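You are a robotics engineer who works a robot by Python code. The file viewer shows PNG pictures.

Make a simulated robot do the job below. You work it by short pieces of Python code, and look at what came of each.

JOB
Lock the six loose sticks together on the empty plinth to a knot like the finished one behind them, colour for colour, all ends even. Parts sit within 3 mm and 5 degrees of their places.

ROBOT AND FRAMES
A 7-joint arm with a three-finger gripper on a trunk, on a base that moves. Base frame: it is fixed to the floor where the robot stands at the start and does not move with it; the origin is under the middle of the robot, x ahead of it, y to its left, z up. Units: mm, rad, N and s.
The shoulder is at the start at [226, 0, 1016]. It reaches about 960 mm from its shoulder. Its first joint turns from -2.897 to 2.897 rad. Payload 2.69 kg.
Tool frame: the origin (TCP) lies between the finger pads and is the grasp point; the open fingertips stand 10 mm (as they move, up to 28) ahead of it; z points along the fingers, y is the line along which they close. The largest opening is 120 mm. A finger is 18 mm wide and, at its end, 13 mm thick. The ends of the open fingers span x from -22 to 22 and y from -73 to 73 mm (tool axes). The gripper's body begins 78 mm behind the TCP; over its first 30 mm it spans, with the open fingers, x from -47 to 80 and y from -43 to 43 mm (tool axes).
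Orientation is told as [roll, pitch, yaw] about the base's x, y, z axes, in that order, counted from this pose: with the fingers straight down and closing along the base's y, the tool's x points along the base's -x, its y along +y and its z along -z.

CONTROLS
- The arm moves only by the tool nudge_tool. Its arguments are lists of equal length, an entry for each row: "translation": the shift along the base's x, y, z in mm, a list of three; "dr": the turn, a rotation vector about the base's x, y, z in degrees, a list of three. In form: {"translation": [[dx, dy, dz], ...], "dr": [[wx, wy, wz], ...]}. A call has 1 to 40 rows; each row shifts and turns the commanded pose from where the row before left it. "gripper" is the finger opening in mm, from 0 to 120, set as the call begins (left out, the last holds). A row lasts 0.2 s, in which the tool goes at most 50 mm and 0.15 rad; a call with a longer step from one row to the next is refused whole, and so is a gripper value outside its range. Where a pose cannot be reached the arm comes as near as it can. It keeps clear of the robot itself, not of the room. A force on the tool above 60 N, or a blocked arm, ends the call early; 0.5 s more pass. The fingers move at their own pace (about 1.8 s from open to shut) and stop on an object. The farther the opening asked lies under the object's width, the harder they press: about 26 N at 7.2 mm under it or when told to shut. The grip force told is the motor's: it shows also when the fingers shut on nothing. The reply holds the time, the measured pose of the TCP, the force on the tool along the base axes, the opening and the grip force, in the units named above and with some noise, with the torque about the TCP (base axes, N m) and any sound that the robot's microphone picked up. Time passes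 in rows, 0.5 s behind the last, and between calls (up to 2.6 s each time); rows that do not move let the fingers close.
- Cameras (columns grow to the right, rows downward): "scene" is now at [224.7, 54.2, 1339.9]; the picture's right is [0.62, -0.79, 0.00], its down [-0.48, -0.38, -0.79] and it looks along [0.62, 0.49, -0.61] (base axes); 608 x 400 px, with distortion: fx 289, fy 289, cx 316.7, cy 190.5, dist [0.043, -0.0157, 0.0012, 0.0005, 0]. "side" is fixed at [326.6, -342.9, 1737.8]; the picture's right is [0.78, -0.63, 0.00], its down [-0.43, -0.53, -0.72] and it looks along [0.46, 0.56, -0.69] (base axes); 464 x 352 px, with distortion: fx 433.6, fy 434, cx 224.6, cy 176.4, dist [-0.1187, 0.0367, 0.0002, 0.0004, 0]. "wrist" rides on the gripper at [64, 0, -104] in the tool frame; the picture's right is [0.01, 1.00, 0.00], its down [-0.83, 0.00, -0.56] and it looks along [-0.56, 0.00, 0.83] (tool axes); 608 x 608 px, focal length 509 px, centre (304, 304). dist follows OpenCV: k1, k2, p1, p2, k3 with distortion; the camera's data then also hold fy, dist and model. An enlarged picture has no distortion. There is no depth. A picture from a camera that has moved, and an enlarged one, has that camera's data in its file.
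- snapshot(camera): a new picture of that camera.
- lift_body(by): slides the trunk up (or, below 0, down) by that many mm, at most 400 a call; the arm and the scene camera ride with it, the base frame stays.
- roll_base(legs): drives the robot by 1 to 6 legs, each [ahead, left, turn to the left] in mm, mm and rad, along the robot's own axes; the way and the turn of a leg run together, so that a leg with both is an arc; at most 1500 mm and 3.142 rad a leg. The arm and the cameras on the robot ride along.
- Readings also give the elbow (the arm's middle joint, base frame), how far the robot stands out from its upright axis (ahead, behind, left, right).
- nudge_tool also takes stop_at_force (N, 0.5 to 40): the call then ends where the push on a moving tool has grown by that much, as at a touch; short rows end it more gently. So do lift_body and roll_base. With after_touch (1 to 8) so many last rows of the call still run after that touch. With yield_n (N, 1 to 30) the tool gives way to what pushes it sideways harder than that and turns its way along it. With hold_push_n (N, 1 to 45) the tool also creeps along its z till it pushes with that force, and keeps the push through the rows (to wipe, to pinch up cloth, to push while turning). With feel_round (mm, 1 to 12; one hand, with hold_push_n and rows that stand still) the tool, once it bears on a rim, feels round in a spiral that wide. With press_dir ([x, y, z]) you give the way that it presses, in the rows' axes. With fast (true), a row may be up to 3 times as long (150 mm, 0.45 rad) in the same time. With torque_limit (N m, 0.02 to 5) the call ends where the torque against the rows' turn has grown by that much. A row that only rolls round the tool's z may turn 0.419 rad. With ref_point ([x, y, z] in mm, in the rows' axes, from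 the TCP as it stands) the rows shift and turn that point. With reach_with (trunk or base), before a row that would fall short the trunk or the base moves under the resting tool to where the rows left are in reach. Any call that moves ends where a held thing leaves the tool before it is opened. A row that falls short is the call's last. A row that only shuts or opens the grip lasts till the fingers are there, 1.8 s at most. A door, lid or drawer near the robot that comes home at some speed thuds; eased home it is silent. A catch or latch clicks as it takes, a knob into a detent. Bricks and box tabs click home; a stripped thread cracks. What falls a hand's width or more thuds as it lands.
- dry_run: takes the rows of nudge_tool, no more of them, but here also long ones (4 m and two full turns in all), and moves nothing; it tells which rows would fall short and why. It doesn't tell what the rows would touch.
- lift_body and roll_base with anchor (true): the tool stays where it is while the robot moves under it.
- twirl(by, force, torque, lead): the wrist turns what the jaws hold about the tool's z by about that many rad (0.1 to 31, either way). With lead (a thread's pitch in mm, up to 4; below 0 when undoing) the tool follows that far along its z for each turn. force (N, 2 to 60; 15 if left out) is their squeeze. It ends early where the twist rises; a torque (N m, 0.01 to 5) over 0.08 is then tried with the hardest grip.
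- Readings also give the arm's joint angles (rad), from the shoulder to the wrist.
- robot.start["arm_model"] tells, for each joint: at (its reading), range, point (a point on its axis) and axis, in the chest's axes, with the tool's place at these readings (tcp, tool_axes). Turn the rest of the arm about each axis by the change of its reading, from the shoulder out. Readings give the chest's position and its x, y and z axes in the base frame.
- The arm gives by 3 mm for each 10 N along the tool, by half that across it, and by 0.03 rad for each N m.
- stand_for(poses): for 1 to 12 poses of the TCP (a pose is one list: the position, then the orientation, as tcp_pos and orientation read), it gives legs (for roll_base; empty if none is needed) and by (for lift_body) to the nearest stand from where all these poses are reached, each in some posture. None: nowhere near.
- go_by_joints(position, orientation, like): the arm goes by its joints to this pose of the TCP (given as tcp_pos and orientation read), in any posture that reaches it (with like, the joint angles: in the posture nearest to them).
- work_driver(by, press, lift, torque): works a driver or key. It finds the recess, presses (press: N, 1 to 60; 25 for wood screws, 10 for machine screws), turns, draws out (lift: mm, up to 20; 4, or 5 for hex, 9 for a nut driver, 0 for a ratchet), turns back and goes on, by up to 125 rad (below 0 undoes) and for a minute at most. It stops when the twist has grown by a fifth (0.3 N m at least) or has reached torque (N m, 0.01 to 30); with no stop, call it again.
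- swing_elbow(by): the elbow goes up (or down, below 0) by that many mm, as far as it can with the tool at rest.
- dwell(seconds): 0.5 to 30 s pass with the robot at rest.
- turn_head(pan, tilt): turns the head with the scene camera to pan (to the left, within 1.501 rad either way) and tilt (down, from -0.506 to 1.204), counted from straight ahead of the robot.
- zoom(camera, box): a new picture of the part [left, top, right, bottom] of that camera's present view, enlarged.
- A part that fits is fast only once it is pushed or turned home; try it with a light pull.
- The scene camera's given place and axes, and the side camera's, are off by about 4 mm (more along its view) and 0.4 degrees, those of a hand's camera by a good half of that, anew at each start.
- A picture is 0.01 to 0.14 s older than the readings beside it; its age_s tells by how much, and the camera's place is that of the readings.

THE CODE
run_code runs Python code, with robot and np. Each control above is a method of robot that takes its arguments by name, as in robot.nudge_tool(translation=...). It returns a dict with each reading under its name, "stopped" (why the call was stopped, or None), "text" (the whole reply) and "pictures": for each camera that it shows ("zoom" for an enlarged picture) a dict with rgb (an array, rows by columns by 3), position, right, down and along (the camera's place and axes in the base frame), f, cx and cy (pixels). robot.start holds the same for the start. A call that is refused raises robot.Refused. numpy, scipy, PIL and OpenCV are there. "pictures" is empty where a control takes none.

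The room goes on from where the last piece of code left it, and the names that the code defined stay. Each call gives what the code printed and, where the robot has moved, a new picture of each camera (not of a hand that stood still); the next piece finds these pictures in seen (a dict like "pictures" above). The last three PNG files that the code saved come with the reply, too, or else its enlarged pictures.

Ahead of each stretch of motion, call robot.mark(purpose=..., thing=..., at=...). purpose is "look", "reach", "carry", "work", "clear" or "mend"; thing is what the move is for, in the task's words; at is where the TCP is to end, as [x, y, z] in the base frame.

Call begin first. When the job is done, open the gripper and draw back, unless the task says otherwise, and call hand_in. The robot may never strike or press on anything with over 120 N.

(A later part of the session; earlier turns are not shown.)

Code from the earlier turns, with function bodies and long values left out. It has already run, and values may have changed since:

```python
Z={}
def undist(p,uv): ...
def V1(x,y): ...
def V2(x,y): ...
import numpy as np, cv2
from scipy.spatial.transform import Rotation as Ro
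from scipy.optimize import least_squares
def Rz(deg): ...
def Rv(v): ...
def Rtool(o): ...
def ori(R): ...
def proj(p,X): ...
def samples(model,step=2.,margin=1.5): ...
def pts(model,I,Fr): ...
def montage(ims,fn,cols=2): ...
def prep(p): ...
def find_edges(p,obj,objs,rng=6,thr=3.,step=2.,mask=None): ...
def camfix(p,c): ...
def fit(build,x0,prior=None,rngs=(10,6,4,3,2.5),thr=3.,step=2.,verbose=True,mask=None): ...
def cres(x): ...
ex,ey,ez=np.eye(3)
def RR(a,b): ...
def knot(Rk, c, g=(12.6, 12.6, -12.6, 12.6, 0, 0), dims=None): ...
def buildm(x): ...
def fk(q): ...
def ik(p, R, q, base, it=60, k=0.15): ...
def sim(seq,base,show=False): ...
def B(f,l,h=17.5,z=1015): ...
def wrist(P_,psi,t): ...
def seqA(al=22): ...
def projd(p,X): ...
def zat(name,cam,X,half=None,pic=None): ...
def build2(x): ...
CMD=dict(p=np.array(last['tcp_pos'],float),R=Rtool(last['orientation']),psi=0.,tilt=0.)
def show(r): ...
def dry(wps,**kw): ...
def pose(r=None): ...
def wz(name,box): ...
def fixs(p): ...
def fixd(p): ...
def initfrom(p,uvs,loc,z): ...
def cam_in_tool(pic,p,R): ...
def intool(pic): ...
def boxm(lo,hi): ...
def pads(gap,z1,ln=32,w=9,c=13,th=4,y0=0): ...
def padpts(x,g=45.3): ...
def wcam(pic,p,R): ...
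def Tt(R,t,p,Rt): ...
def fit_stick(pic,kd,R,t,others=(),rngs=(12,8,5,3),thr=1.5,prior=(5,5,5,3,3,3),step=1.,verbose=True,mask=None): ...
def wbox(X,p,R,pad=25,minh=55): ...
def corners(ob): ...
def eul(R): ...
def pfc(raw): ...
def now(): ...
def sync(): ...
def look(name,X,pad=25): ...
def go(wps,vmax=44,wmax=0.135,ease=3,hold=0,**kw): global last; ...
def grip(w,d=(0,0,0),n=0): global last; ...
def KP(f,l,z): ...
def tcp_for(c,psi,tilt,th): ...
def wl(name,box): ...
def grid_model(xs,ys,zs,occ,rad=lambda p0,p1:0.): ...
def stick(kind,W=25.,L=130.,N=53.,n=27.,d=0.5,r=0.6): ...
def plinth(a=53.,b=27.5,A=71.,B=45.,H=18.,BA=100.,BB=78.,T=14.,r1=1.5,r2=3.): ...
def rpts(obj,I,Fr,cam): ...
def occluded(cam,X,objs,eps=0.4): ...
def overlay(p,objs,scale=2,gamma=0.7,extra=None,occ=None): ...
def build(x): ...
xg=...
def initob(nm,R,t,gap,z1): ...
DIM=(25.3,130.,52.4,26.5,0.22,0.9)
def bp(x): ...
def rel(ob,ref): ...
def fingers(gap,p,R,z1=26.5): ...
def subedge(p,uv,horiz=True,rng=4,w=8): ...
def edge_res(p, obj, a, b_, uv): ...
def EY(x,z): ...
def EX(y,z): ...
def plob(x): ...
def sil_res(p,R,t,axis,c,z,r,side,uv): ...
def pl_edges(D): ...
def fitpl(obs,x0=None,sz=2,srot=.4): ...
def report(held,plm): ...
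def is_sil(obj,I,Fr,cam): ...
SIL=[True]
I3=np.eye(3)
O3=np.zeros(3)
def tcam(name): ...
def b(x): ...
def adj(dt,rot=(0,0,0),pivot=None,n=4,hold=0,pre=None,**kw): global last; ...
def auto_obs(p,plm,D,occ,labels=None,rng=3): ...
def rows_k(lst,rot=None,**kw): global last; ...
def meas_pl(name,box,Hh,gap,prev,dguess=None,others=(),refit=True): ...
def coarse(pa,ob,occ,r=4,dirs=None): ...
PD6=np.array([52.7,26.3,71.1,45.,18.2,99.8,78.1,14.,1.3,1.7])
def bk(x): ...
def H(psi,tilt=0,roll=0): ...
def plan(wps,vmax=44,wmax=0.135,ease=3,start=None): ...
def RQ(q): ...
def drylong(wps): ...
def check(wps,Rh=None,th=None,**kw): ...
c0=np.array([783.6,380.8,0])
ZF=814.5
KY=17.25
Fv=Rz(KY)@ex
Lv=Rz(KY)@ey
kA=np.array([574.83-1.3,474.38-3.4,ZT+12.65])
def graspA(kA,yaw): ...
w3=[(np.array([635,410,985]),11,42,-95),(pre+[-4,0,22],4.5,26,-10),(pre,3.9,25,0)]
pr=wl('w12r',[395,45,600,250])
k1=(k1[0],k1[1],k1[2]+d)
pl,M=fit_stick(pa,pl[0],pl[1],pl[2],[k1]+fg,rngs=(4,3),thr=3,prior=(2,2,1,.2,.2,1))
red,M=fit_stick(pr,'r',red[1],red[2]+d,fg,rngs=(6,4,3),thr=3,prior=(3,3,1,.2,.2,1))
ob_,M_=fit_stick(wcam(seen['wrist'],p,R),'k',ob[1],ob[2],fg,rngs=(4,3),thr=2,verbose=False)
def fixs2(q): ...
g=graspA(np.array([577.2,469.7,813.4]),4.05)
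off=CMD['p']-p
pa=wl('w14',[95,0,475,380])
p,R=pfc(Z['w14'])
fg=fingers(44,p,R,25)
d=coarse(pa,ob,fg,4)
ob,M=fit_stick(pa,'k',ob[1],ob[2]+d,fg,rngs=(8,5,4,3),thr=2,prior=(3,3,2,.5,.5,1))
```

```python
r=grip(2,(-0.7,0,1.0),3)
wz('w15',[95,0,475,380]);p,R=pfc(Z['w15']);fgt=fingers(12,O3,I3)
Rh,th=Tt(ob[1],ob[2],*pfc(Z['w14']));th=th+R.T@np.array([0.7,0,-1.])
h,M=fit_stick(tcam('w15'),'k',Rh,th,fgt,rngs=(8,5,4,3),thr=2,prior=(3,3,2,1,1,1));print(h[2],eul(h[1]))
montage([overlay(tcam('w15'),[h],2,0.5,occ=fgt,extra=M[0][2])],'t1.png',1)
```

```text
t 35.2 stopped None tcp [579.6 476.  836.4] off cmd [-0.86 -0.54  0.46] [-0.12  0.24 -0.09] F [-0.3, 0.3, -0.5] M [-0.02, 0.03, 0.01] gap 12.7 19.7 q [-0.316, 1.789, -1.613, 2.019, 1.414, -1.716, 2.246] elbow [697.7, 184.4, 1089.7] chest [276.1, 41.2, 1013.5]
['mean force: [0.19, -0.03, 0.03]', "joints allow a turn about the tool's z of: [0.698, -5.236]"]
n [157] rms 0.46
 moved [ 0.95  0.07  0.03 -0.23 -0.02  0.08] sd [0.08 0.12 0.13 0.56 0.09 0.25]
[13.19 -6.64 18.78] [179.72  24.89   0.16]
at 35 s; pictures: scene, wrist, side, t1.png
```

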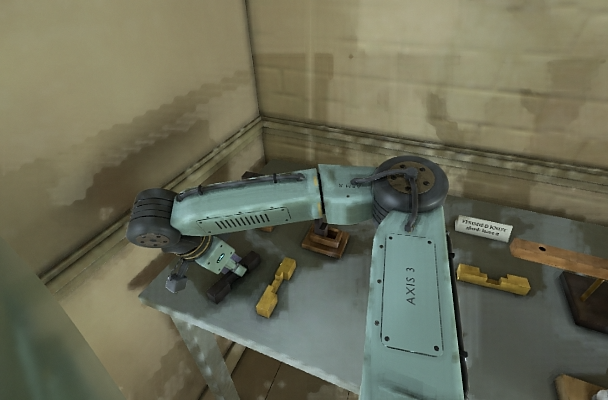

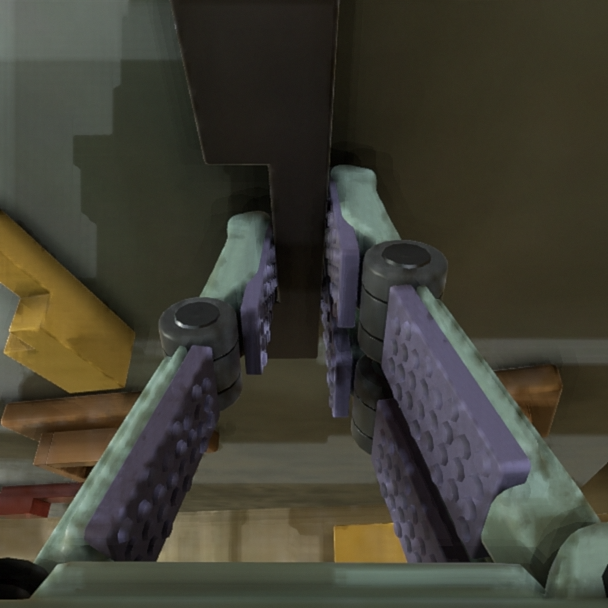

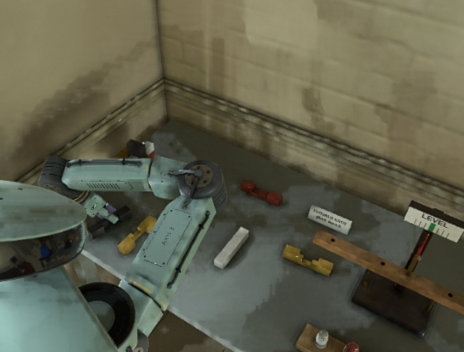

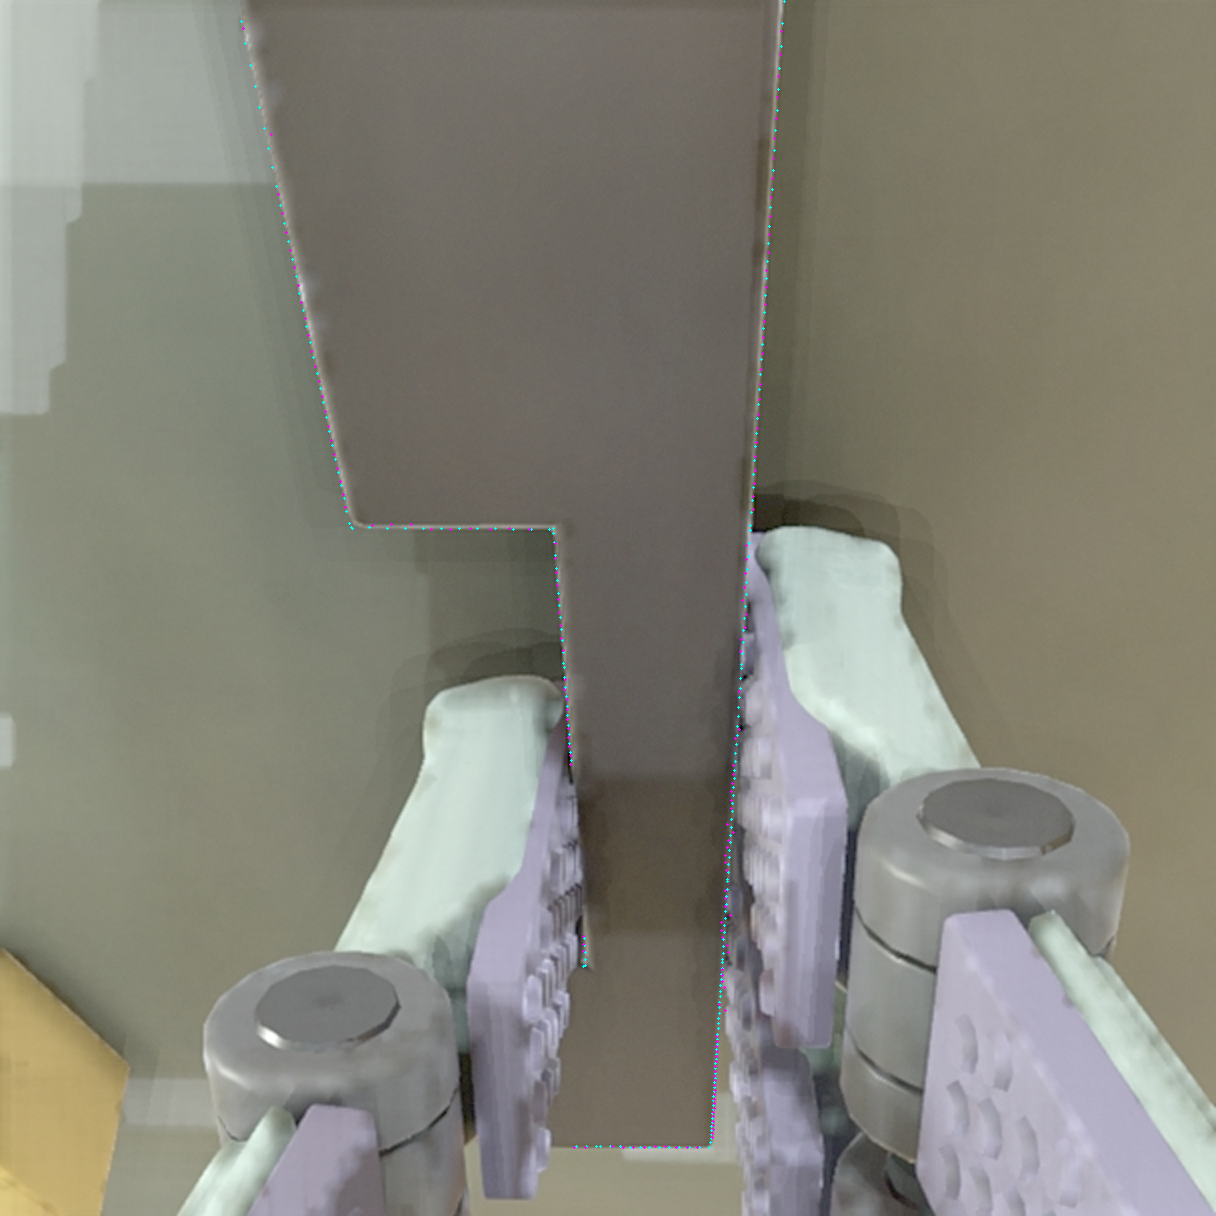

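```python
Hh2=h;Rh,th=h[1],h[2]
pi_=KP(0,-21,ZF+65+18.2+10)-H(KY,65.3,-180)@th;print(pi_,(pi_-c0)@Fv,(pi_-c0)@Lv)
def boxdist(X,ob):
    m,R,t=ob;Y=(X-t)@R;return min(np.linalg.norm(np.maximum(0,np.maximum(lo-Y,Y-hi)),axis=1).min() for lo,hi in m[0])
def surf(lo,hi,step=6):
    G=np.meshgrid(*[np.linspace(a,b,max(2,int((b-a)/step)+1)) for a,b in zip(lo,hi)]);X=np.stack([g.ravel() for g in G],1)
    return X[((X==lo)|(X==hi)).any(1)]
def handpts(gap):
    P_=[]
    for cx_,sg in ((0,-1),(13,1),(-13,1)):
        ys=sorted([sg*gap/2,sg*(gap/2+14)]);P_.append(surf(np.array([cx_-9.,ys[0],-20]),np.array([cx_+9.,ys[1],26.5]),3))
        ys=sorted([sg*(gap/2+2),sg*(max(gap/2+22,36))]);P_.append(surf(np.array([cx_-11.,ys[0],-80]),np.array([cx_+11.,ys[1],-18])))
    P_+=[surf(np.array([-32.,-43,-110]),np.array([32.,43,-78])),surf(np.array([-60.,-45,-260]),np.array([50.,45,-100]),10),surf(np.array([45.,-20,-140]),np.array([88.,20,-90]))]
    return np.concatenate(P_)
OBS={}
OBS['model']=[(stick(k,*DIM),R,t) for k,(m,R,t) in zip('kkryyw',knot(Rz(21.8),np.array([741.,579.,879.5]),(13,13,-13,13,0),DIM))]
OBS['plinth']=[(plinth(*PD6),Rz(KY),KP(0,0,ZF))]
OBS['k1']=[(stick('k',*DIM),Rz(KY)@RR(-ez,-ey),KP(-.3,13.5,ZF+65))]
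OBS['yA']=[(stick('y',*DIM),Rz(197.5),np.array([614.5,381.3,812.7]))]
OBS['table']=[(boxm([-2000,-2000,-100],[2000,2000,0]),I3,np.array([0,0,800.]))]
OBS['beam']=[(boxm([-18,-500,-30],[18,0,0]),Rz(17.8),np.array([914.,33.,921.]))]
def clear(wps,gap,heldo=None,keys=None,every=1,**kw):
    rows,end,Q=plan(wps,**kw);hp_=handpts(gap);keys=keys or list(OBS);out={}
    sp=np.concatenate([surf(lo,hi,4) for lo,hi in heldo[0][0]])@heldo[1].T+heldo[2] if heldo else None
    print('keys',keys)
    for q in Q[::every]:
        R=RQ(q);s='%s hand %s'%(q[:6].round(),[int(min(999,min(boxdist(hp_@R.T+q[:3],o) for o in OBS[k]))) for k in keys])
        if heldo: s+=' held %s'%[round(float(min(999,min(boxdist(sp@R.T+q[:3],o) for o in OBS[k]))),1) for k in keys]
        print(s)
    print(len(Q),robot.dry_run(**rows)['text'])
w4=[(CMD['p']+[-2,-2,48],4.05,26,-4),(KP(-135,30,950),10,45,-90),(pi_-40*Fv-16*Lv+[0,0,22],16.5,63,-172),(pi_,KY,65.3,-180)]
clear(w4,12.5,Hh2,['model','plinth','k1','yA','table'],vmax=36,wmax=0.135)
```

```text
[770.24 347.71 903.56] -22.57125317061109 -27.63501979080872
keys ['model', 'plinth', 'k1', 'yA', 'table']
[580. 476. 848.   4.  25.  -1.] hand [90, 137, 171, 64, 14] held [73.8, 99.9, 135.2, 55.8, 12.0]
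[579. 476. 871.   4.  26.  -2.] hand [89, 141, 172, 68, 36] held [72.3, 102.8, 135.7, 57.3, 34.7]
[579. 471. 895.   4.  27.  -8.] hand [91, 147, 168, 75, 60] held [72.1, 109.8, 133.5, 67.5, 57.7]
[583. 463. 908.   4.  29. -15.] hand [94, 148, 161, 78, 72] held [72.6, 112.9, 128.1, 69.1, 69.1]
[587. 454. 917.   5.  30. -22.] hand [97, 147, 153, 80, 80] held [74.2, 115.1, 122.0, 65.0, 77.8]
[592. 445. 925.   5.  32. -29.] hand [100, 147, 144, 82, 86] held [76.9, 116.9, 115.8, 66.9, 85.2]
[598. 435. 931.   6.  33. -36.] hand [105, 146, 136, 80, 92] held [80.6, 118.4, 109.8, 68.2, 91.9]
[603. 426. 935.   6.  35. -43.] hand [110, 146, 128, 79, 96] held [85.0, 119.6, 104.0, 73.1, 98.4]
[609. 416. 939.   7.  36. -50.] hand [116, 146, 121, 78, 100] held [90.1, 119.9, 98.5, 79.5, 104.9]
[615. 407. 943.   7.  38. -57.] hand [122, 144, 114, 79, 104] held [95.8, 118.9, 93.4, 84.1, 107.7]
[622. 398. 945.   8.  39. -64.] hand [129, 143, 108, 82, 107] held [101.2, 117.5, 88.5, 86.2, 108.8]
[628. 389. 947.   9.  41. -71.] hand [137, 142, 102, 85, 110] held [103.0, 115.8, 84.0, 86.3, 108.9]
[634. 381. 949.   9.  42. -78.] hand [143, 140, 96, 88, 112] held [104.8, 113.2, 79.8, 84.4, 108.3]
[641. 374. 950.  10.  44. -85.] hand [146, 137, 92, 91, 115] held [106.4, 109.5, 75.8, 81.9, 106.8]
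[647. 368. 950.  10.  45. -91.] hand [148, 134, 87, 91, 116] held [107.6, 104.8, 71.9, 79.3, 104.6]
[653. 363. 950.  11.  47. -98.] hand [150, 130, 83, 89, 114] held [109.1, 100.0, 68.5, 76.6, 101.8]
[ 659.  357.  949.   11.   48. -105.] hand [152, 127, 79, 87, 112] held [111.4, 95.5, 65.6, 73.6, 98.7]
[ 664.  352.  949.   12.   50. -112.] hand [153, 123, 75, 87, 110] held [114.4, 91.4, 63.0, 70.4, 95.4]
[ 670.  346.  947.   12.   51. -119.] hand [155, 119, 71, 88, 108] held [118.0, 87.5, 60.6, 67.6, 91.8]
[ 676.  341.  946.   13.   53. -126.] hand [156, 115, 67, 90, 106] held [122.1, 83.1, 58.3, 66.3, 88.2]
[ 682.  336.  944.   13.   54. -133.] hand [157, 110, 63, 93, 104] held [126.7, 77.9, 55.7, 66.7, 84.5]
[ 689.  332.  942.   14.   56. -140.] hand [159, 104, 59, 96, 102] held [131.7, 71.8, 52.2, 67.7, 80.7]
[ 697.  328.  939.   14.   57. -147.] hand [160, 97, 54, 99, 100] held [136.9, 64.6, 47.3, 69.3, 76.9]
[ 706.  325.  936.   15.   59. -154.] hand [161, 89, 49, 103, 98] held [142.2, 56.1, 41.5, 69.8, 73.0]
[ 716.  322.  933.   16.   60. -161.] hand [162, 81, 43, 107, 95] held [147.7, 46.4, 35.5, 71.2, 69.1]
[ 729.  321.  928.   16.   62. -168.] hand [162, 72, 36, 108, 93] held [153.3, 36.2, 30.3, 77.0, 65.1]
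[ 747.  327.  920.   17.   64. -175.] hand [157, 57, 24, 94, 86] held [154.3, 25.4, 20.5, 85.7, 57.5]
[ 763.  341.  909.   17.   65. -178.] hand [140, 44, 12, 77, 77] held [147.0, 14.9, 12.1, 92.2, 47.6]
[ 770.  348.  904.   17.   65. -180.] hand [133, 39, 8, 68, 72] held [143.3, 9.9, 9.0, 97.4, 42.6]
29 would fall short: row 25 (row 25: joint 4 at its end (1 is at the shoulder); short by 11.0 mm and 0.14 rad; another posture of the arm reaches the last pose; with reach_with the robot looks for a place from which the rows are in reach)
at 35 s; pictures: scene, wrist, side
```

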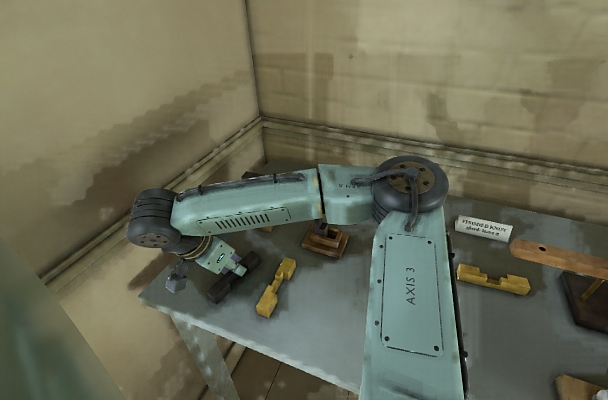

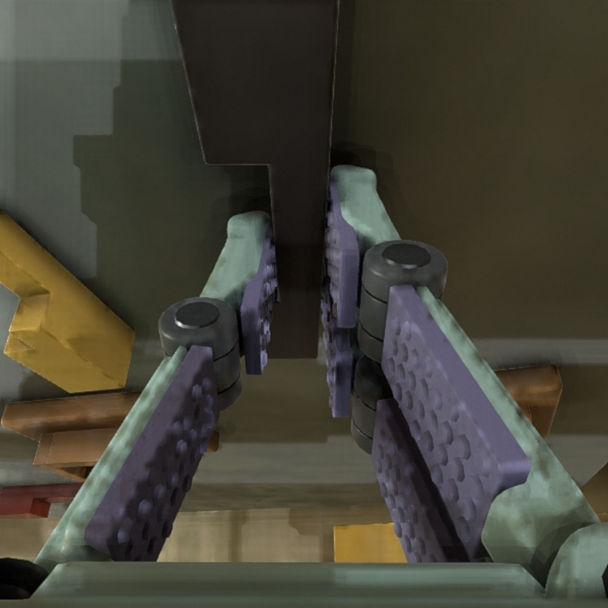

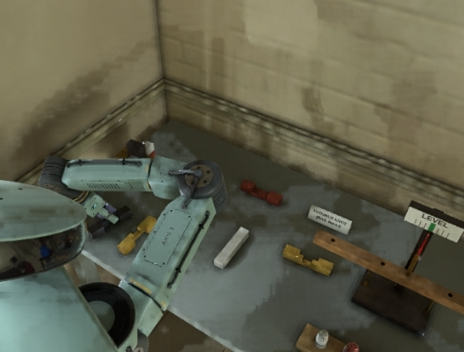

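```python
w4=[(CMD['p']+[-2,-2,48],4.05,26,-4),(KP(-135,35,955),10,36,-95),(pi_-30*Fv-17*Lv+[0,0,28],16.5,54,-174),(pi_,KY,65.3,-180)]
clear(w4,12.5,Hh2,['model','plinth','k1','yA','table'],every=2,vmax=36,wmax=0.135)
drylong(w4+[(pi_+7.7*Lv-[0,0,28],KY,65.3,-180),(pi_+7.7*Lv-[0,0,28]-26*H(KY,65,-180)[:,2],KY,65.3,-180)])
```

```text
keys ['model', 'plinth', 'k1', 'yA', 'table']
[580. 476. 848.   4.  25.  -1.] hand [90, 137, 171, 64, 14] held [73.7, 99.8, 135.1, 55.7, 12.2]
[579. 471. 897.   4.  27.  -9.] hand [91, 148, 168, 76, 61] held [72.0, 110.4, 133.7, 68.3, 59.2]
[587. 455. 920.   5.  29. -23.] hand [97, 149, 154, 83, 83] held [73.5, 117.0, 124.2, 69.0, 82.2]
[596. 438. 934.   6.  30. -38.] hand [105, 149, 139, 84, 95] held [79.2, 120.6, 114.4, 75.3, 98.0]
[607. 420. 943.   7.  31. -52.] hand [116, 148, 124, 83, 105] held [88.0, 122.3, 105.5, 85.2, 104.5]
[619. 403. 950.   8.  33. -66.] hand [128, 146, 112, 88, 112] held [98.9, 120.7, 97.5, 88.1, 107.0]
[631. 388. 954.   9.  34. -81.] hand [140, 142, 100, 94, 118] held [103.2, 116.5, 89.6, 84.4, 106.3]
[644. 374. 955.  10.  36. -95.] hand [146, 138, 90, 95, 120] held [106.6, 110.3, 81.1, 77.9, 102.9]
[ 658.  363.  954.   11.   38. -109.] hand [147, 132, 79, 92, 117] held [111.0, 101.6, 72.5, 72.0, 97.4]
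[ 672.  351.  953.   12.   40. -124.] hand [150, 124, 68, 92, 113] held [118.1, 91.9, 64.3, 65.8, 91.0]
[ 688.  341.  950.   13.   42. -138.] hand [153, 113, 56, 97, 110] held [127.7, 81.4, 54.5, 65.1, 84.3]
[ 706.  331.  945.   14.   45. -152.] hand [156, 100, 45, 103, 106] held [139.2, 67.7, 42.8, 72.1, 77.4]
[ 728.  324.  938.   16.   50. -166.] hand [161, 82, 34, 114, 101] held [151.3, 47.5, 31.3, 76.1, 70.0]
[ 757.  330.  922.   17.   58. -177.] hand [153, 57, 21, 105, 88] held [154.7, 24.4, 20.4, 89.3, 56.7]
[ 770.  348.  904.   17.   65. -180.] hand [133, 39, 8, 68, 72] held [143.3, 9.9, 9.0, 97.4, 42.6]
29 every row is in reach
[1, 4, 6, 7, 8, 9] every row is in reach
at 35 s; pictures: scene, wrist, side
```

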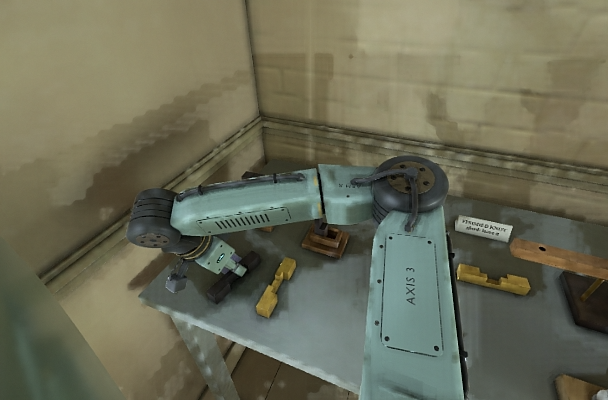

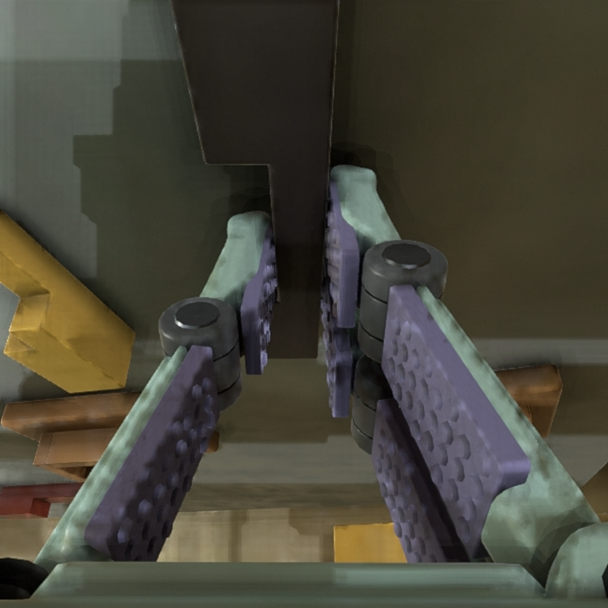

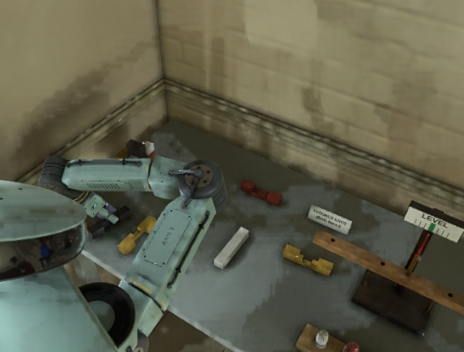

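```python
robot.mark(purpose='carry',thing='second black stick',at=(pi_+7.7*Lv-[0,0,28]).round(1).tolist())
r=go(w4,vmax=34,wmax=0.135,ease=5,hold=1)
```

```text
t 42.0 stopped None tcp [769.1 348.4 902.6] off cmd [-1.14  0.69 -0.96] [ 0.16 -0.03  0.23] F [0.6, 0.2, -1.0] M [0.0, -0.01, -0.02] gap 12.7 26.0 q [0.283, 1.911, -1.744, 2.457, 0.583, -1.63, -1.129] elbow [715.3, -21.2, 1130.7] chest [276.7, 40.6, 1014.2]
["joints allow a turn about the tool's z of: [5.76, -2.094]"]
  off internal [-1.14  0.69 -0.96] rows 31
at 42 s; pictures: scene, wrist, side
```

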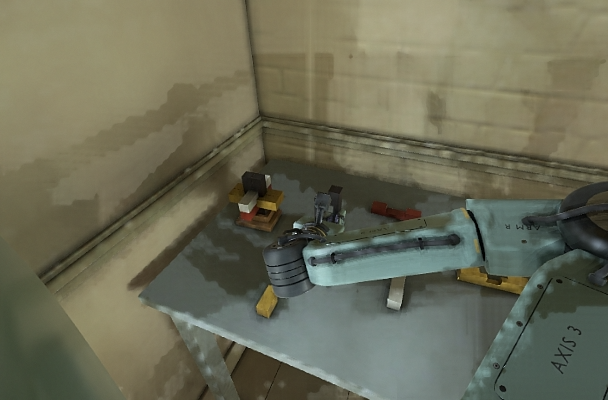

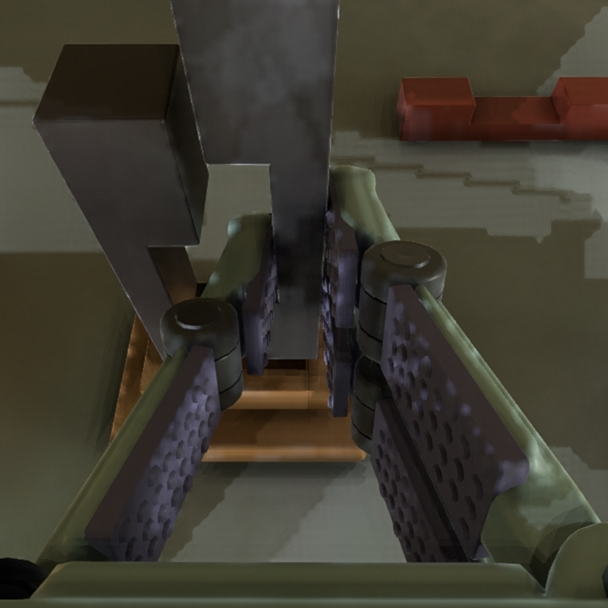

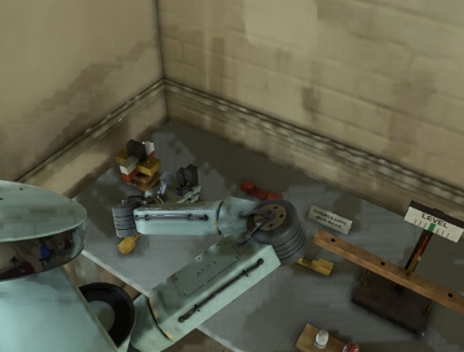

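```python
def fingers(gap,p,R,z1=26.5):
    o=[]
    for cx_,sg in ((0,-1),(13,1),(-13,1)):
        ys=sorted([sg*(gap/2+.3),sg*(gap/2+15)]);o.append((boxm([cx_-9.5,ys[0],z1-46],[cx_+9.5,ys[1],z1]),R,p))
        ys=sorted([sg*(gap/2+6),sg*(gap/2+22)]);o.append((boxm([cx_-11,ys[0],-38],[cx_+11,ys[1],z1-44]),R,p))
        for z0 in (-50,-62,-74):
            y0=gap/2+5+(-38-z0)/36*(24-gap/2)*0.45;ys=sorted([sg*y0,sg*(y0+19)]);o.append((boxm([cx_-10,ys[0],z0],[cx_+10,ys[1],z0+12]),R,p))
    o.append((boxm([-23,-43,-150],[23,43,-80]),R,p))
    return o
def meas2(tag,G0):
    pa=wl(tag+'a',[20,0,400,380]);pb=wl(tag+'b',[100,270,380,550]);pc=wl(tag+'c',[230,320,350,440]);p,R=pfc(Z[tag+'a']);fg=fingers(12.3,p,R);fgt=fingers(12.3,O3,I3)
    SIL[0]=True
    h,M=fit_stick([tcam(tag+k) for k in 'abc'],'k',Hh2[1],Hh2[2],fgt,rngs=(4,3),thr=3,prior=(.5,.3,.5,.2,.2,.3),verbose=False);print('in hand change',h[2]-Hh2[2],np.degrees(Ro.from_matrix(h[1]@Hh2[1].T).as_rotvec()))
    held=(h[0],R@h[1],p+R@h[2]);plq=plinth(*PD6);kq=stick('k',*DIM)
    def bb(x):
        Rp=Rv(x[3:6])@Rz(KY);tp=G0+x[:3]
        return [pa,pb,pc],[(plq,Rp,tp),(kq,Rp@Rz(x[8])@RR(-ez,-ey),tp+Rp@np.array([-.3+x[6],13.5+x[7],65])),held]+fg,[(1,0),(2,0),(0,1)]
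    o=bb(np.zeros(9))[1];d=coarse(pa,o[1],[o[0]]+o[2:],3);print('coarse',d)
    x,s_,M=fit(bb,np.r_[d,np.zeros(6)],prior=lambda x:x/np.array([3,3,2,.3,.3,.5,.15,.15,.2]),rngs=(8,6,4,3),thr=3,step=1)
    o=bb(x)[1];pl,k1=o[:2];print(x)
    for rng in (4,3):
        obs=auto_obs(pb,pl,PD6,[held,k1]+fg,rng=rng)+auto_obs(pc,pl,PD6,[held,k1]+fg,rng=rng*2);E=pl_edges(PD6)
        I,Fr,u,n=M[2]
        def rs(x):
            o=bb(x)[1];e=((proj(pa,rpts(o[1],I,Fr,pa['position']))-u)*n).sum(1)
            return np.r_[[sil_res(q,o[0][1],o[0][2],*E[l],uv)/(.7*q['f']/pb['f']) for q,l,uv in obs],e/.6/3,x/np.array([3,3,2,.3,.3,.5,.2,.2,.3])]
        s=least_squares(rs,x,loss='soft_l1');x=s.x;pl,k1=bb(x)[1][:2]
    print(x,[(o_[1],round(float(e),1)) for o_,e in zip(obs,s.fun)])
    print('vs plinth');report(held,pl);print('k1');report(k1,pl)
    montage([overlay(q,[pl,k1,held],1,0.55,occ=fg,extra=[o_[2] for o_ in obs if o_[0] is q]) for q in (pa,pb,pc)],'t1.png',3)
    return pl,k1,held
pl,k1,held=meas2('w16',KP(0,0,ZF))
```

```text
in hand change [ 0.23  0.06 -0.35] [ 0.02 -0.24 -0.08]
coarse [ 1.42 -0.35  0.  ]
n [69, 11, 149] rms 0.41
[ 0.57 -0.6  -1.66 -0.22  0.49  0.09  0.18  0.06  0.16]
[ 1.   -0.45 -1.71 -0.27  0.48  0.22 -0.14  0.    0.09] [('base_near', 3.6), ('base_near', 3.4), ('base_near', 3.0), ('in_near', -1.7), ('in_near', -1.4), ('in_near', -1.5), ('foot_near', 0.4), ('foot_near', 0.3), ('foot_near', -0.1), ('base_left', 0.1), ('base_left', -0.0), ('base_left', -0.0), ('in_near', -0.4), ('in_near', -0.7), ('in_near', -0.7), ('foot_near', 0.4), ('foot_near', 0.2), ('foot_near', -0.1)]
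vs plinth
centre [ -3.08 -18.01  94.93] bottom [ -3.72 -18.51 159.92] axis [-0.57 -0.43 57.3 ] notch dir [ 0.35 57.3   0.44]
k1
centre [-0.44 13.5  65.  ] bottom [-0.44 13.5   0.  ] axis [  0.   -0.  -57.3] notch dir [  0.09 -57.3   -0.  ]
at 42 s; pictures: t1.png
```

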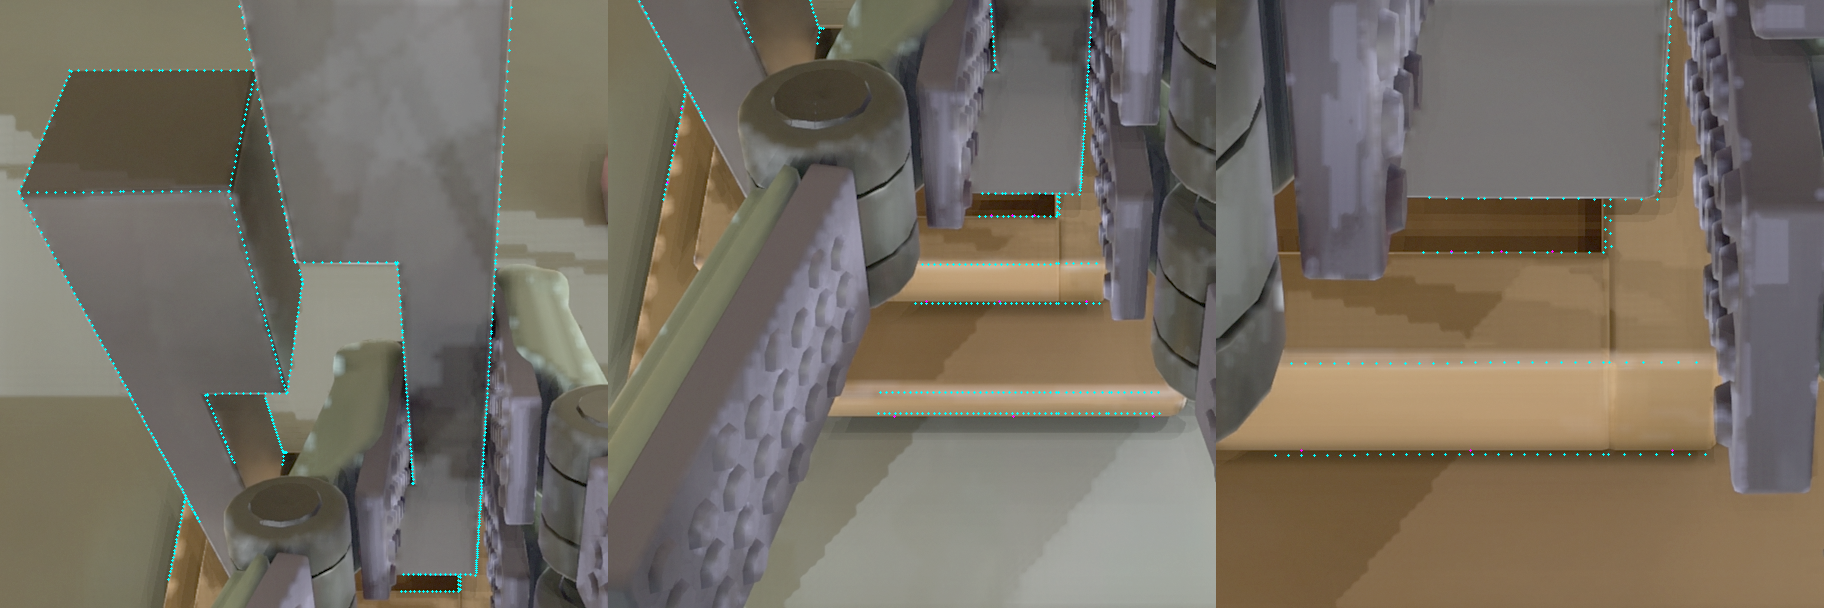

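```python
p,R=now();bot=held[2]-65*held[1][:,0];Bk=np.stack([Fv,Lv,ez],1)
w=np.array([-0.43,0.5,0.3]);dpiv=Bk.T@((Rv(Bk@w)-I3)@(p-bot));print(dpiv)
tr=np.array([(0.6,0.3,-2.2),(0.9,1.0,-3.4),(0.7,1.8,-2.2),(0.3,1.3,-0.7),(0,0,0)])+np.outer([.25,.25,.25,.25,0],dpiv)
r=rows_k(tr,np.outer([.25,.25,.25,.25,0],w))
pl,k1,held=meas2('w17',pl[2])
```

```text
[0.56 0.34 0.24]
t 43.2 stopped None tcp [770.7 353.6 895.7] off cmd [-1.06  0.45  0.4 ] [ 0.37 -0.   -0.08] F [0.8, -0.4, -0.4] M [-0.01, 0.03, -0.02] gap 12.7 25.6 q [0.262, 1.899, -1.765, 2.438, 0.574, -1.63, -1.127] elbow [717.5, -13.0, 1123.1] chest [276.7, 40.7, 1014.2]
["joints allow a turn about the tool's z of: [5.76, -2.094]"]
in hand change [ 0.24  0.08 -0.38] [ 0.01 -0.24 -0.07]
coarse [2.33 1.77 0.  ]
n [67, 0, 142] rms 0.39
[ 1.71  0.57  1.16  0.04 -0.08 -0.13 -0.16  0.24  0.08]
[ 0.81  0.53  1.12 -0.09  0.2  -0.24  0.14 -0.05  0.33] [('base_near', -6.6), ('base_near', -6.5), ('base_near', -6.3), ('in_near', -0.4), ('in_near', -0.4), ('in_near', -0.4), ('foot_near', 1.0), ('foot_near', 1.6), ('foot_near', 1.8), ('base_left', 1.4), ('base_left', 1.2), ('base_left', 0.7), ('floor_right', -0.7), ('floor_right', -1.0), ('in_near', -0.3), ('in_near', -0.1), ('in_near', 0.2), ('foot_near', 1.0), ('foot_near', 1.1), ('foot_near', 1.2), ('floor_right', -0.3), ('floor_right', -0.4)]
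vs plinth
centre [  0.36 -13.82  86.42] bottom [  0.61 -14.02 151.42] axis [ 0.22 -0.17 57.3 ] notch dir [-0.19 57.3   0.17]
k1
centre [-0.16 13.45 65.  ] bottom [-0.16 13.45  0.  ] axis [  0.    0.  -57.3] notch dir [  0.33 -57.3    0.  ]
at 43 s; pictures: scene, wrist, side, t1.png
```

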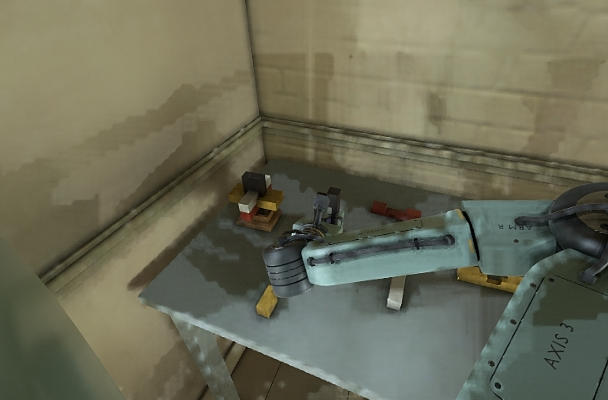

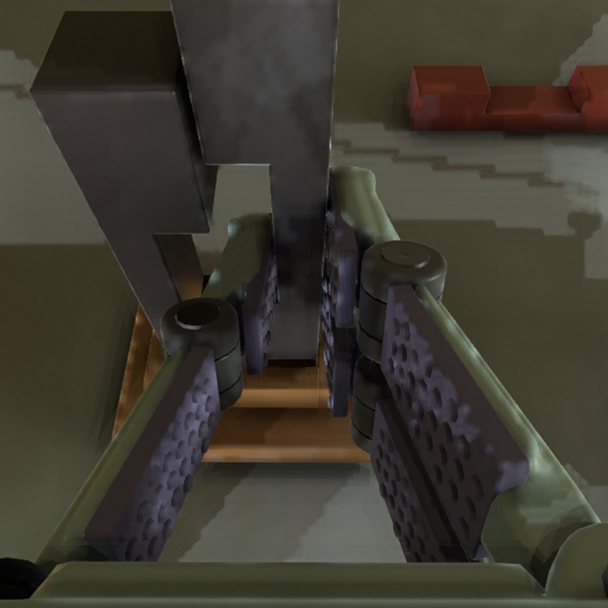

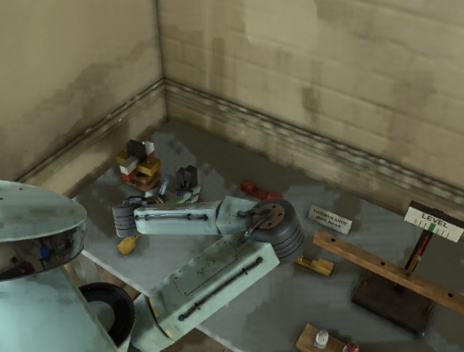

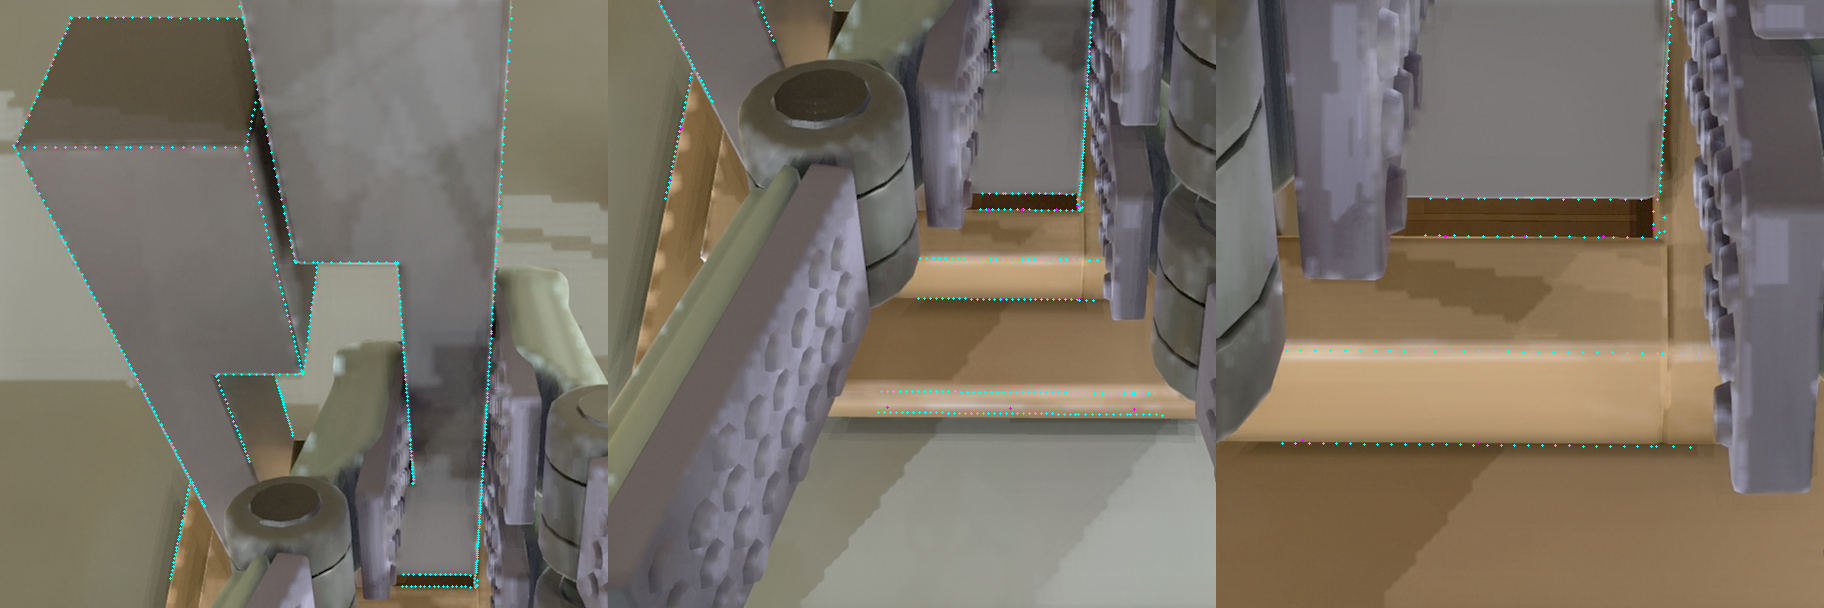

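```python
r=rows_k([(0.1,0.9,-0.5),(0,0.1,-1),(0,0,-1.5),(0,0,-2),(0,0,-2.5),(0,0,-3),(0,0,-3),(0,0,-3),(0,0,-2),(0,0,-1.5),(0,0,-1),(0,0,-1),(0,0,-1)],stop_at_force=3.5)
pl,k1,held=meas2('w18',pl[2])
```

```text
t 44.9 stopped stopped in row 6: the force on the tool changed by as much as was asked; the commanded pose now lies on the row's line, as far along as the tool got tcp [771.1 356.  890.2] off cmd [-0.46  1.87 17.9 ] [0.31 0.28 0.02] F [-1.2, -0.2, 0.4] M [-0.03, 0.09, 0.01] gap 12.7 25.8 q [0.255, 1.89, -1.775, 2.436, 0.567, -1.632, -1.124] elbow [718.4, -10.5, 1117.8] chest [276.6, 40.7, 1014.2]
["joints allow a turn about the tool's z of: [5.76, -2.094]", "stopped in row 6: the force on the tool changed by as much as was asked; the commanded pose now lies on the row's line, as far along as the tool got"]
in hand change [ 0.24  0.08 -0.36] [ 0.04 -0.23 -0.08]
coarse [1.05 0.85 0.  ]
n [85, 16, 122] rms 0.43
[-0.05  0.1   0.04 -0.38  0.38 -0.01  0.19 -0.07  0.23]
[ 0.31  0.2   0.02 -0.36  0.3   0.04  0.07 -0.05  0.26] [('base_near', 3.3), ('base_near', 3.1), ('base_near', 2.7), ('foot_near', -0.3), ('foot_near', -0.2), ('foot_near', -0.5), ('base_left', -0.2), ('base_left', -0.2), ('base_left', 0.2), ('foot_near', -0.8), ('foot_near', -0.5), ('foot_near', -0.8)]
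vs plinth
centre [  0.03 -12.49  82.25] bottom [  0.14 -12.85 147.25] axis [ 0.1  -0.32 57.3 ] notch dir [ 0.09 57.3   0.32]
k1
centre [-0.23 13.45 65.  ] bottom [-0.23 13.45 -0.  ] axis [  0.    0.  -57.3] notch dir [  0.26 -57.3    0.  ]
at 45 s; pictures: scene, wrist, side, t1.png
```

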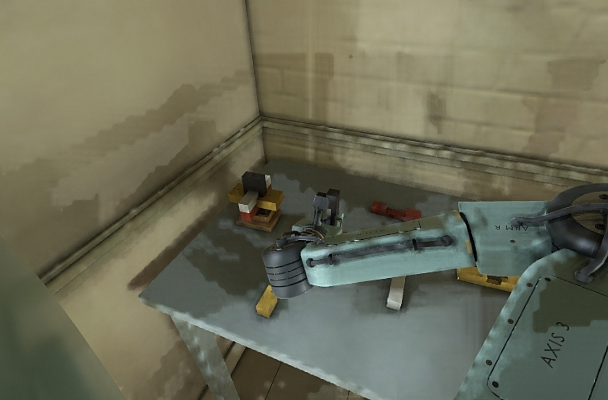

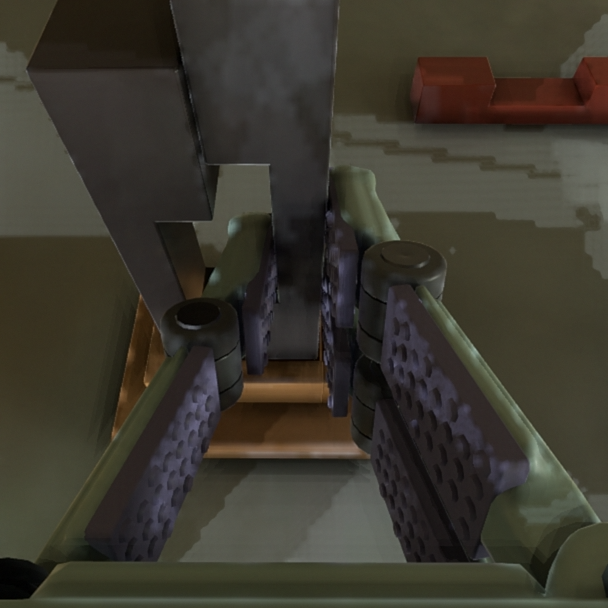

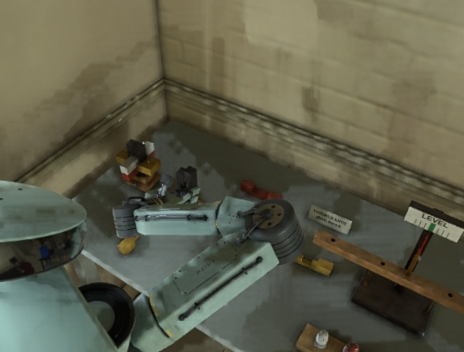

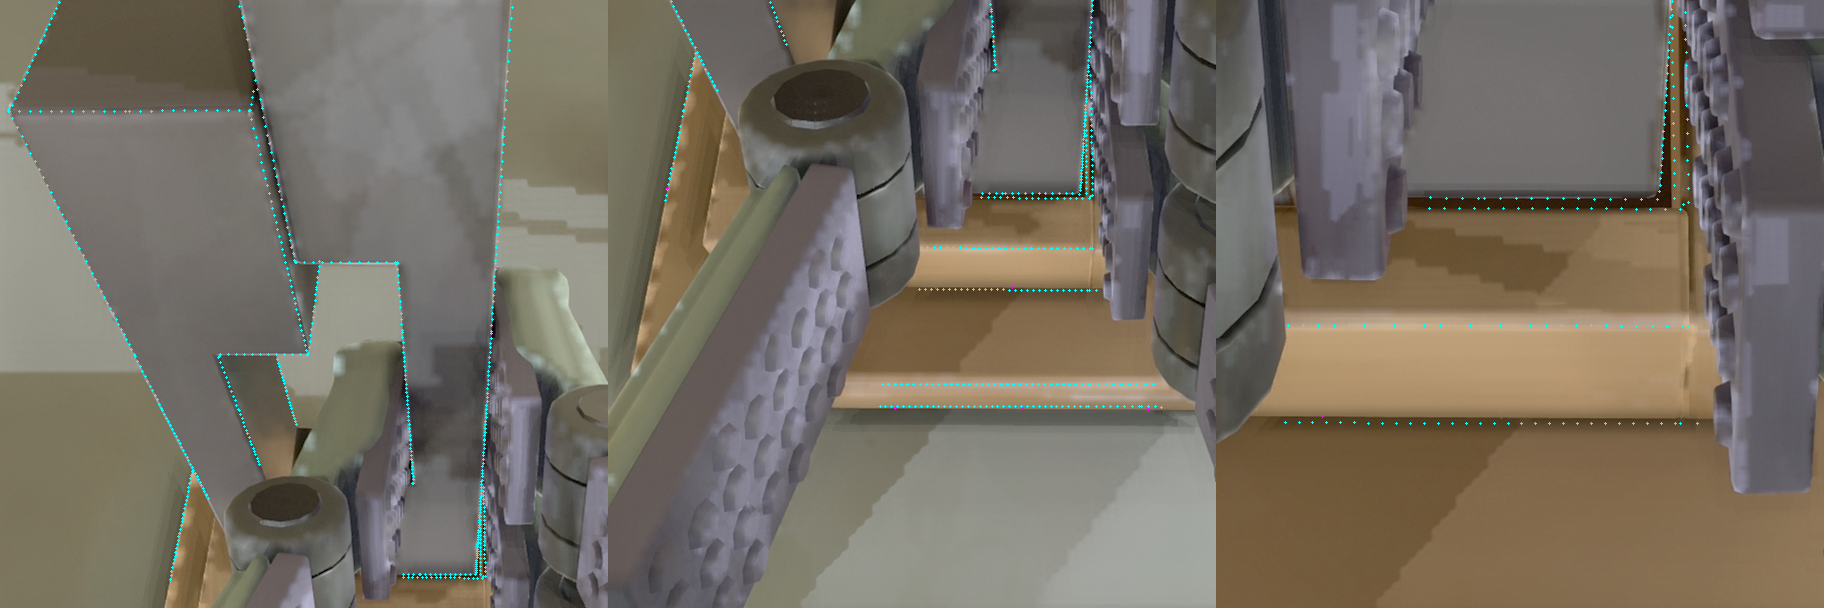

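```python
r=rows_k([(-0.65,-0.3,0.1),(0,0,-0.6),(0,0,-1),(0,0,-1.5),(0,0,-2.5),(0,0,-3),(0,0,-3),(0,0,-2.5),(0,0,-1.5),(0,0,-1),(0,0,-1),(0,0,-1),(0,0,-1)],stop_at_force=3.5)
pl,k1,held=meas2('w19',pl[2])
```

```text
t 48.0 stopped stopped in row 13: the force on the tool changed by as much as was asked; the commanded pose now lies on the row's line, as far along as the tool got tcp [770.1 352.8 874.9] off cmd [-0.47 -2.72  4.2 ] [ 0.13 -0.32 -0.06] F [0.1, -0.5, 0.8] M [0.0, -0.03, 0.02] gap 12.7 25.5 q [0.237, 1.868, -1.824, 2.433, 0.518, -1.642, -1.103] elbow [720.1, -4.6, 1110.3] chest [276.6, 40.7, 1014.2]
["joints allow a turn about the tool's z of: [5.76, -2.094]", "stopped in row 13: the force on the tool changed by as much as was asked; the commanded pose now lies on the row's line, as far along as the tool got"]
in hand change [0.01 0.02 0.36] [-0.04 -0.23 -0.17]
coarse [-0.42 -1.18 -0.  ]
n [105, 15, 106] rms 0.43
[-0.64 -1.03 -0.87 -0.36  0.51 -0.14  0.08  0.1   0.09]
[-0.44 -1.01 -0.71 -0.37  0.5  -0.03 -0.11  0.08  0.12] [('base_near', 2.6), ('base_near', 2.4), ('base_near', 1.8), ('foot_near', -0.4), ('foot_near', -0.3), ('foot_near', -0.7), ('out_left', -0.0), ('out_left', 0.1), ('out_left', -0.3), ('base_left', 0.1), ('base_left', 0.5), ('base_left', 0.1), ('foot_near', -0.5), ('foot_near', -0.8), ('foot_near', -0.9)]
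vs plinth
centre [  0.19 -12.65  65.87] bottom [ -0.15 -12.8  130.87] axis [-0.3  -0.13 57.3 ] notch dir [ 0.13 57.3   0.13]
k1
centre [-0.41 13.58 65.  ] bottom [-0.41 13.58  0.  ] axis [  0.   -0.  -57.3] notch dir [  0.12 -57.3   -0.  ]
at 48 s; pictures: scene, wrist, side, t1.png
```

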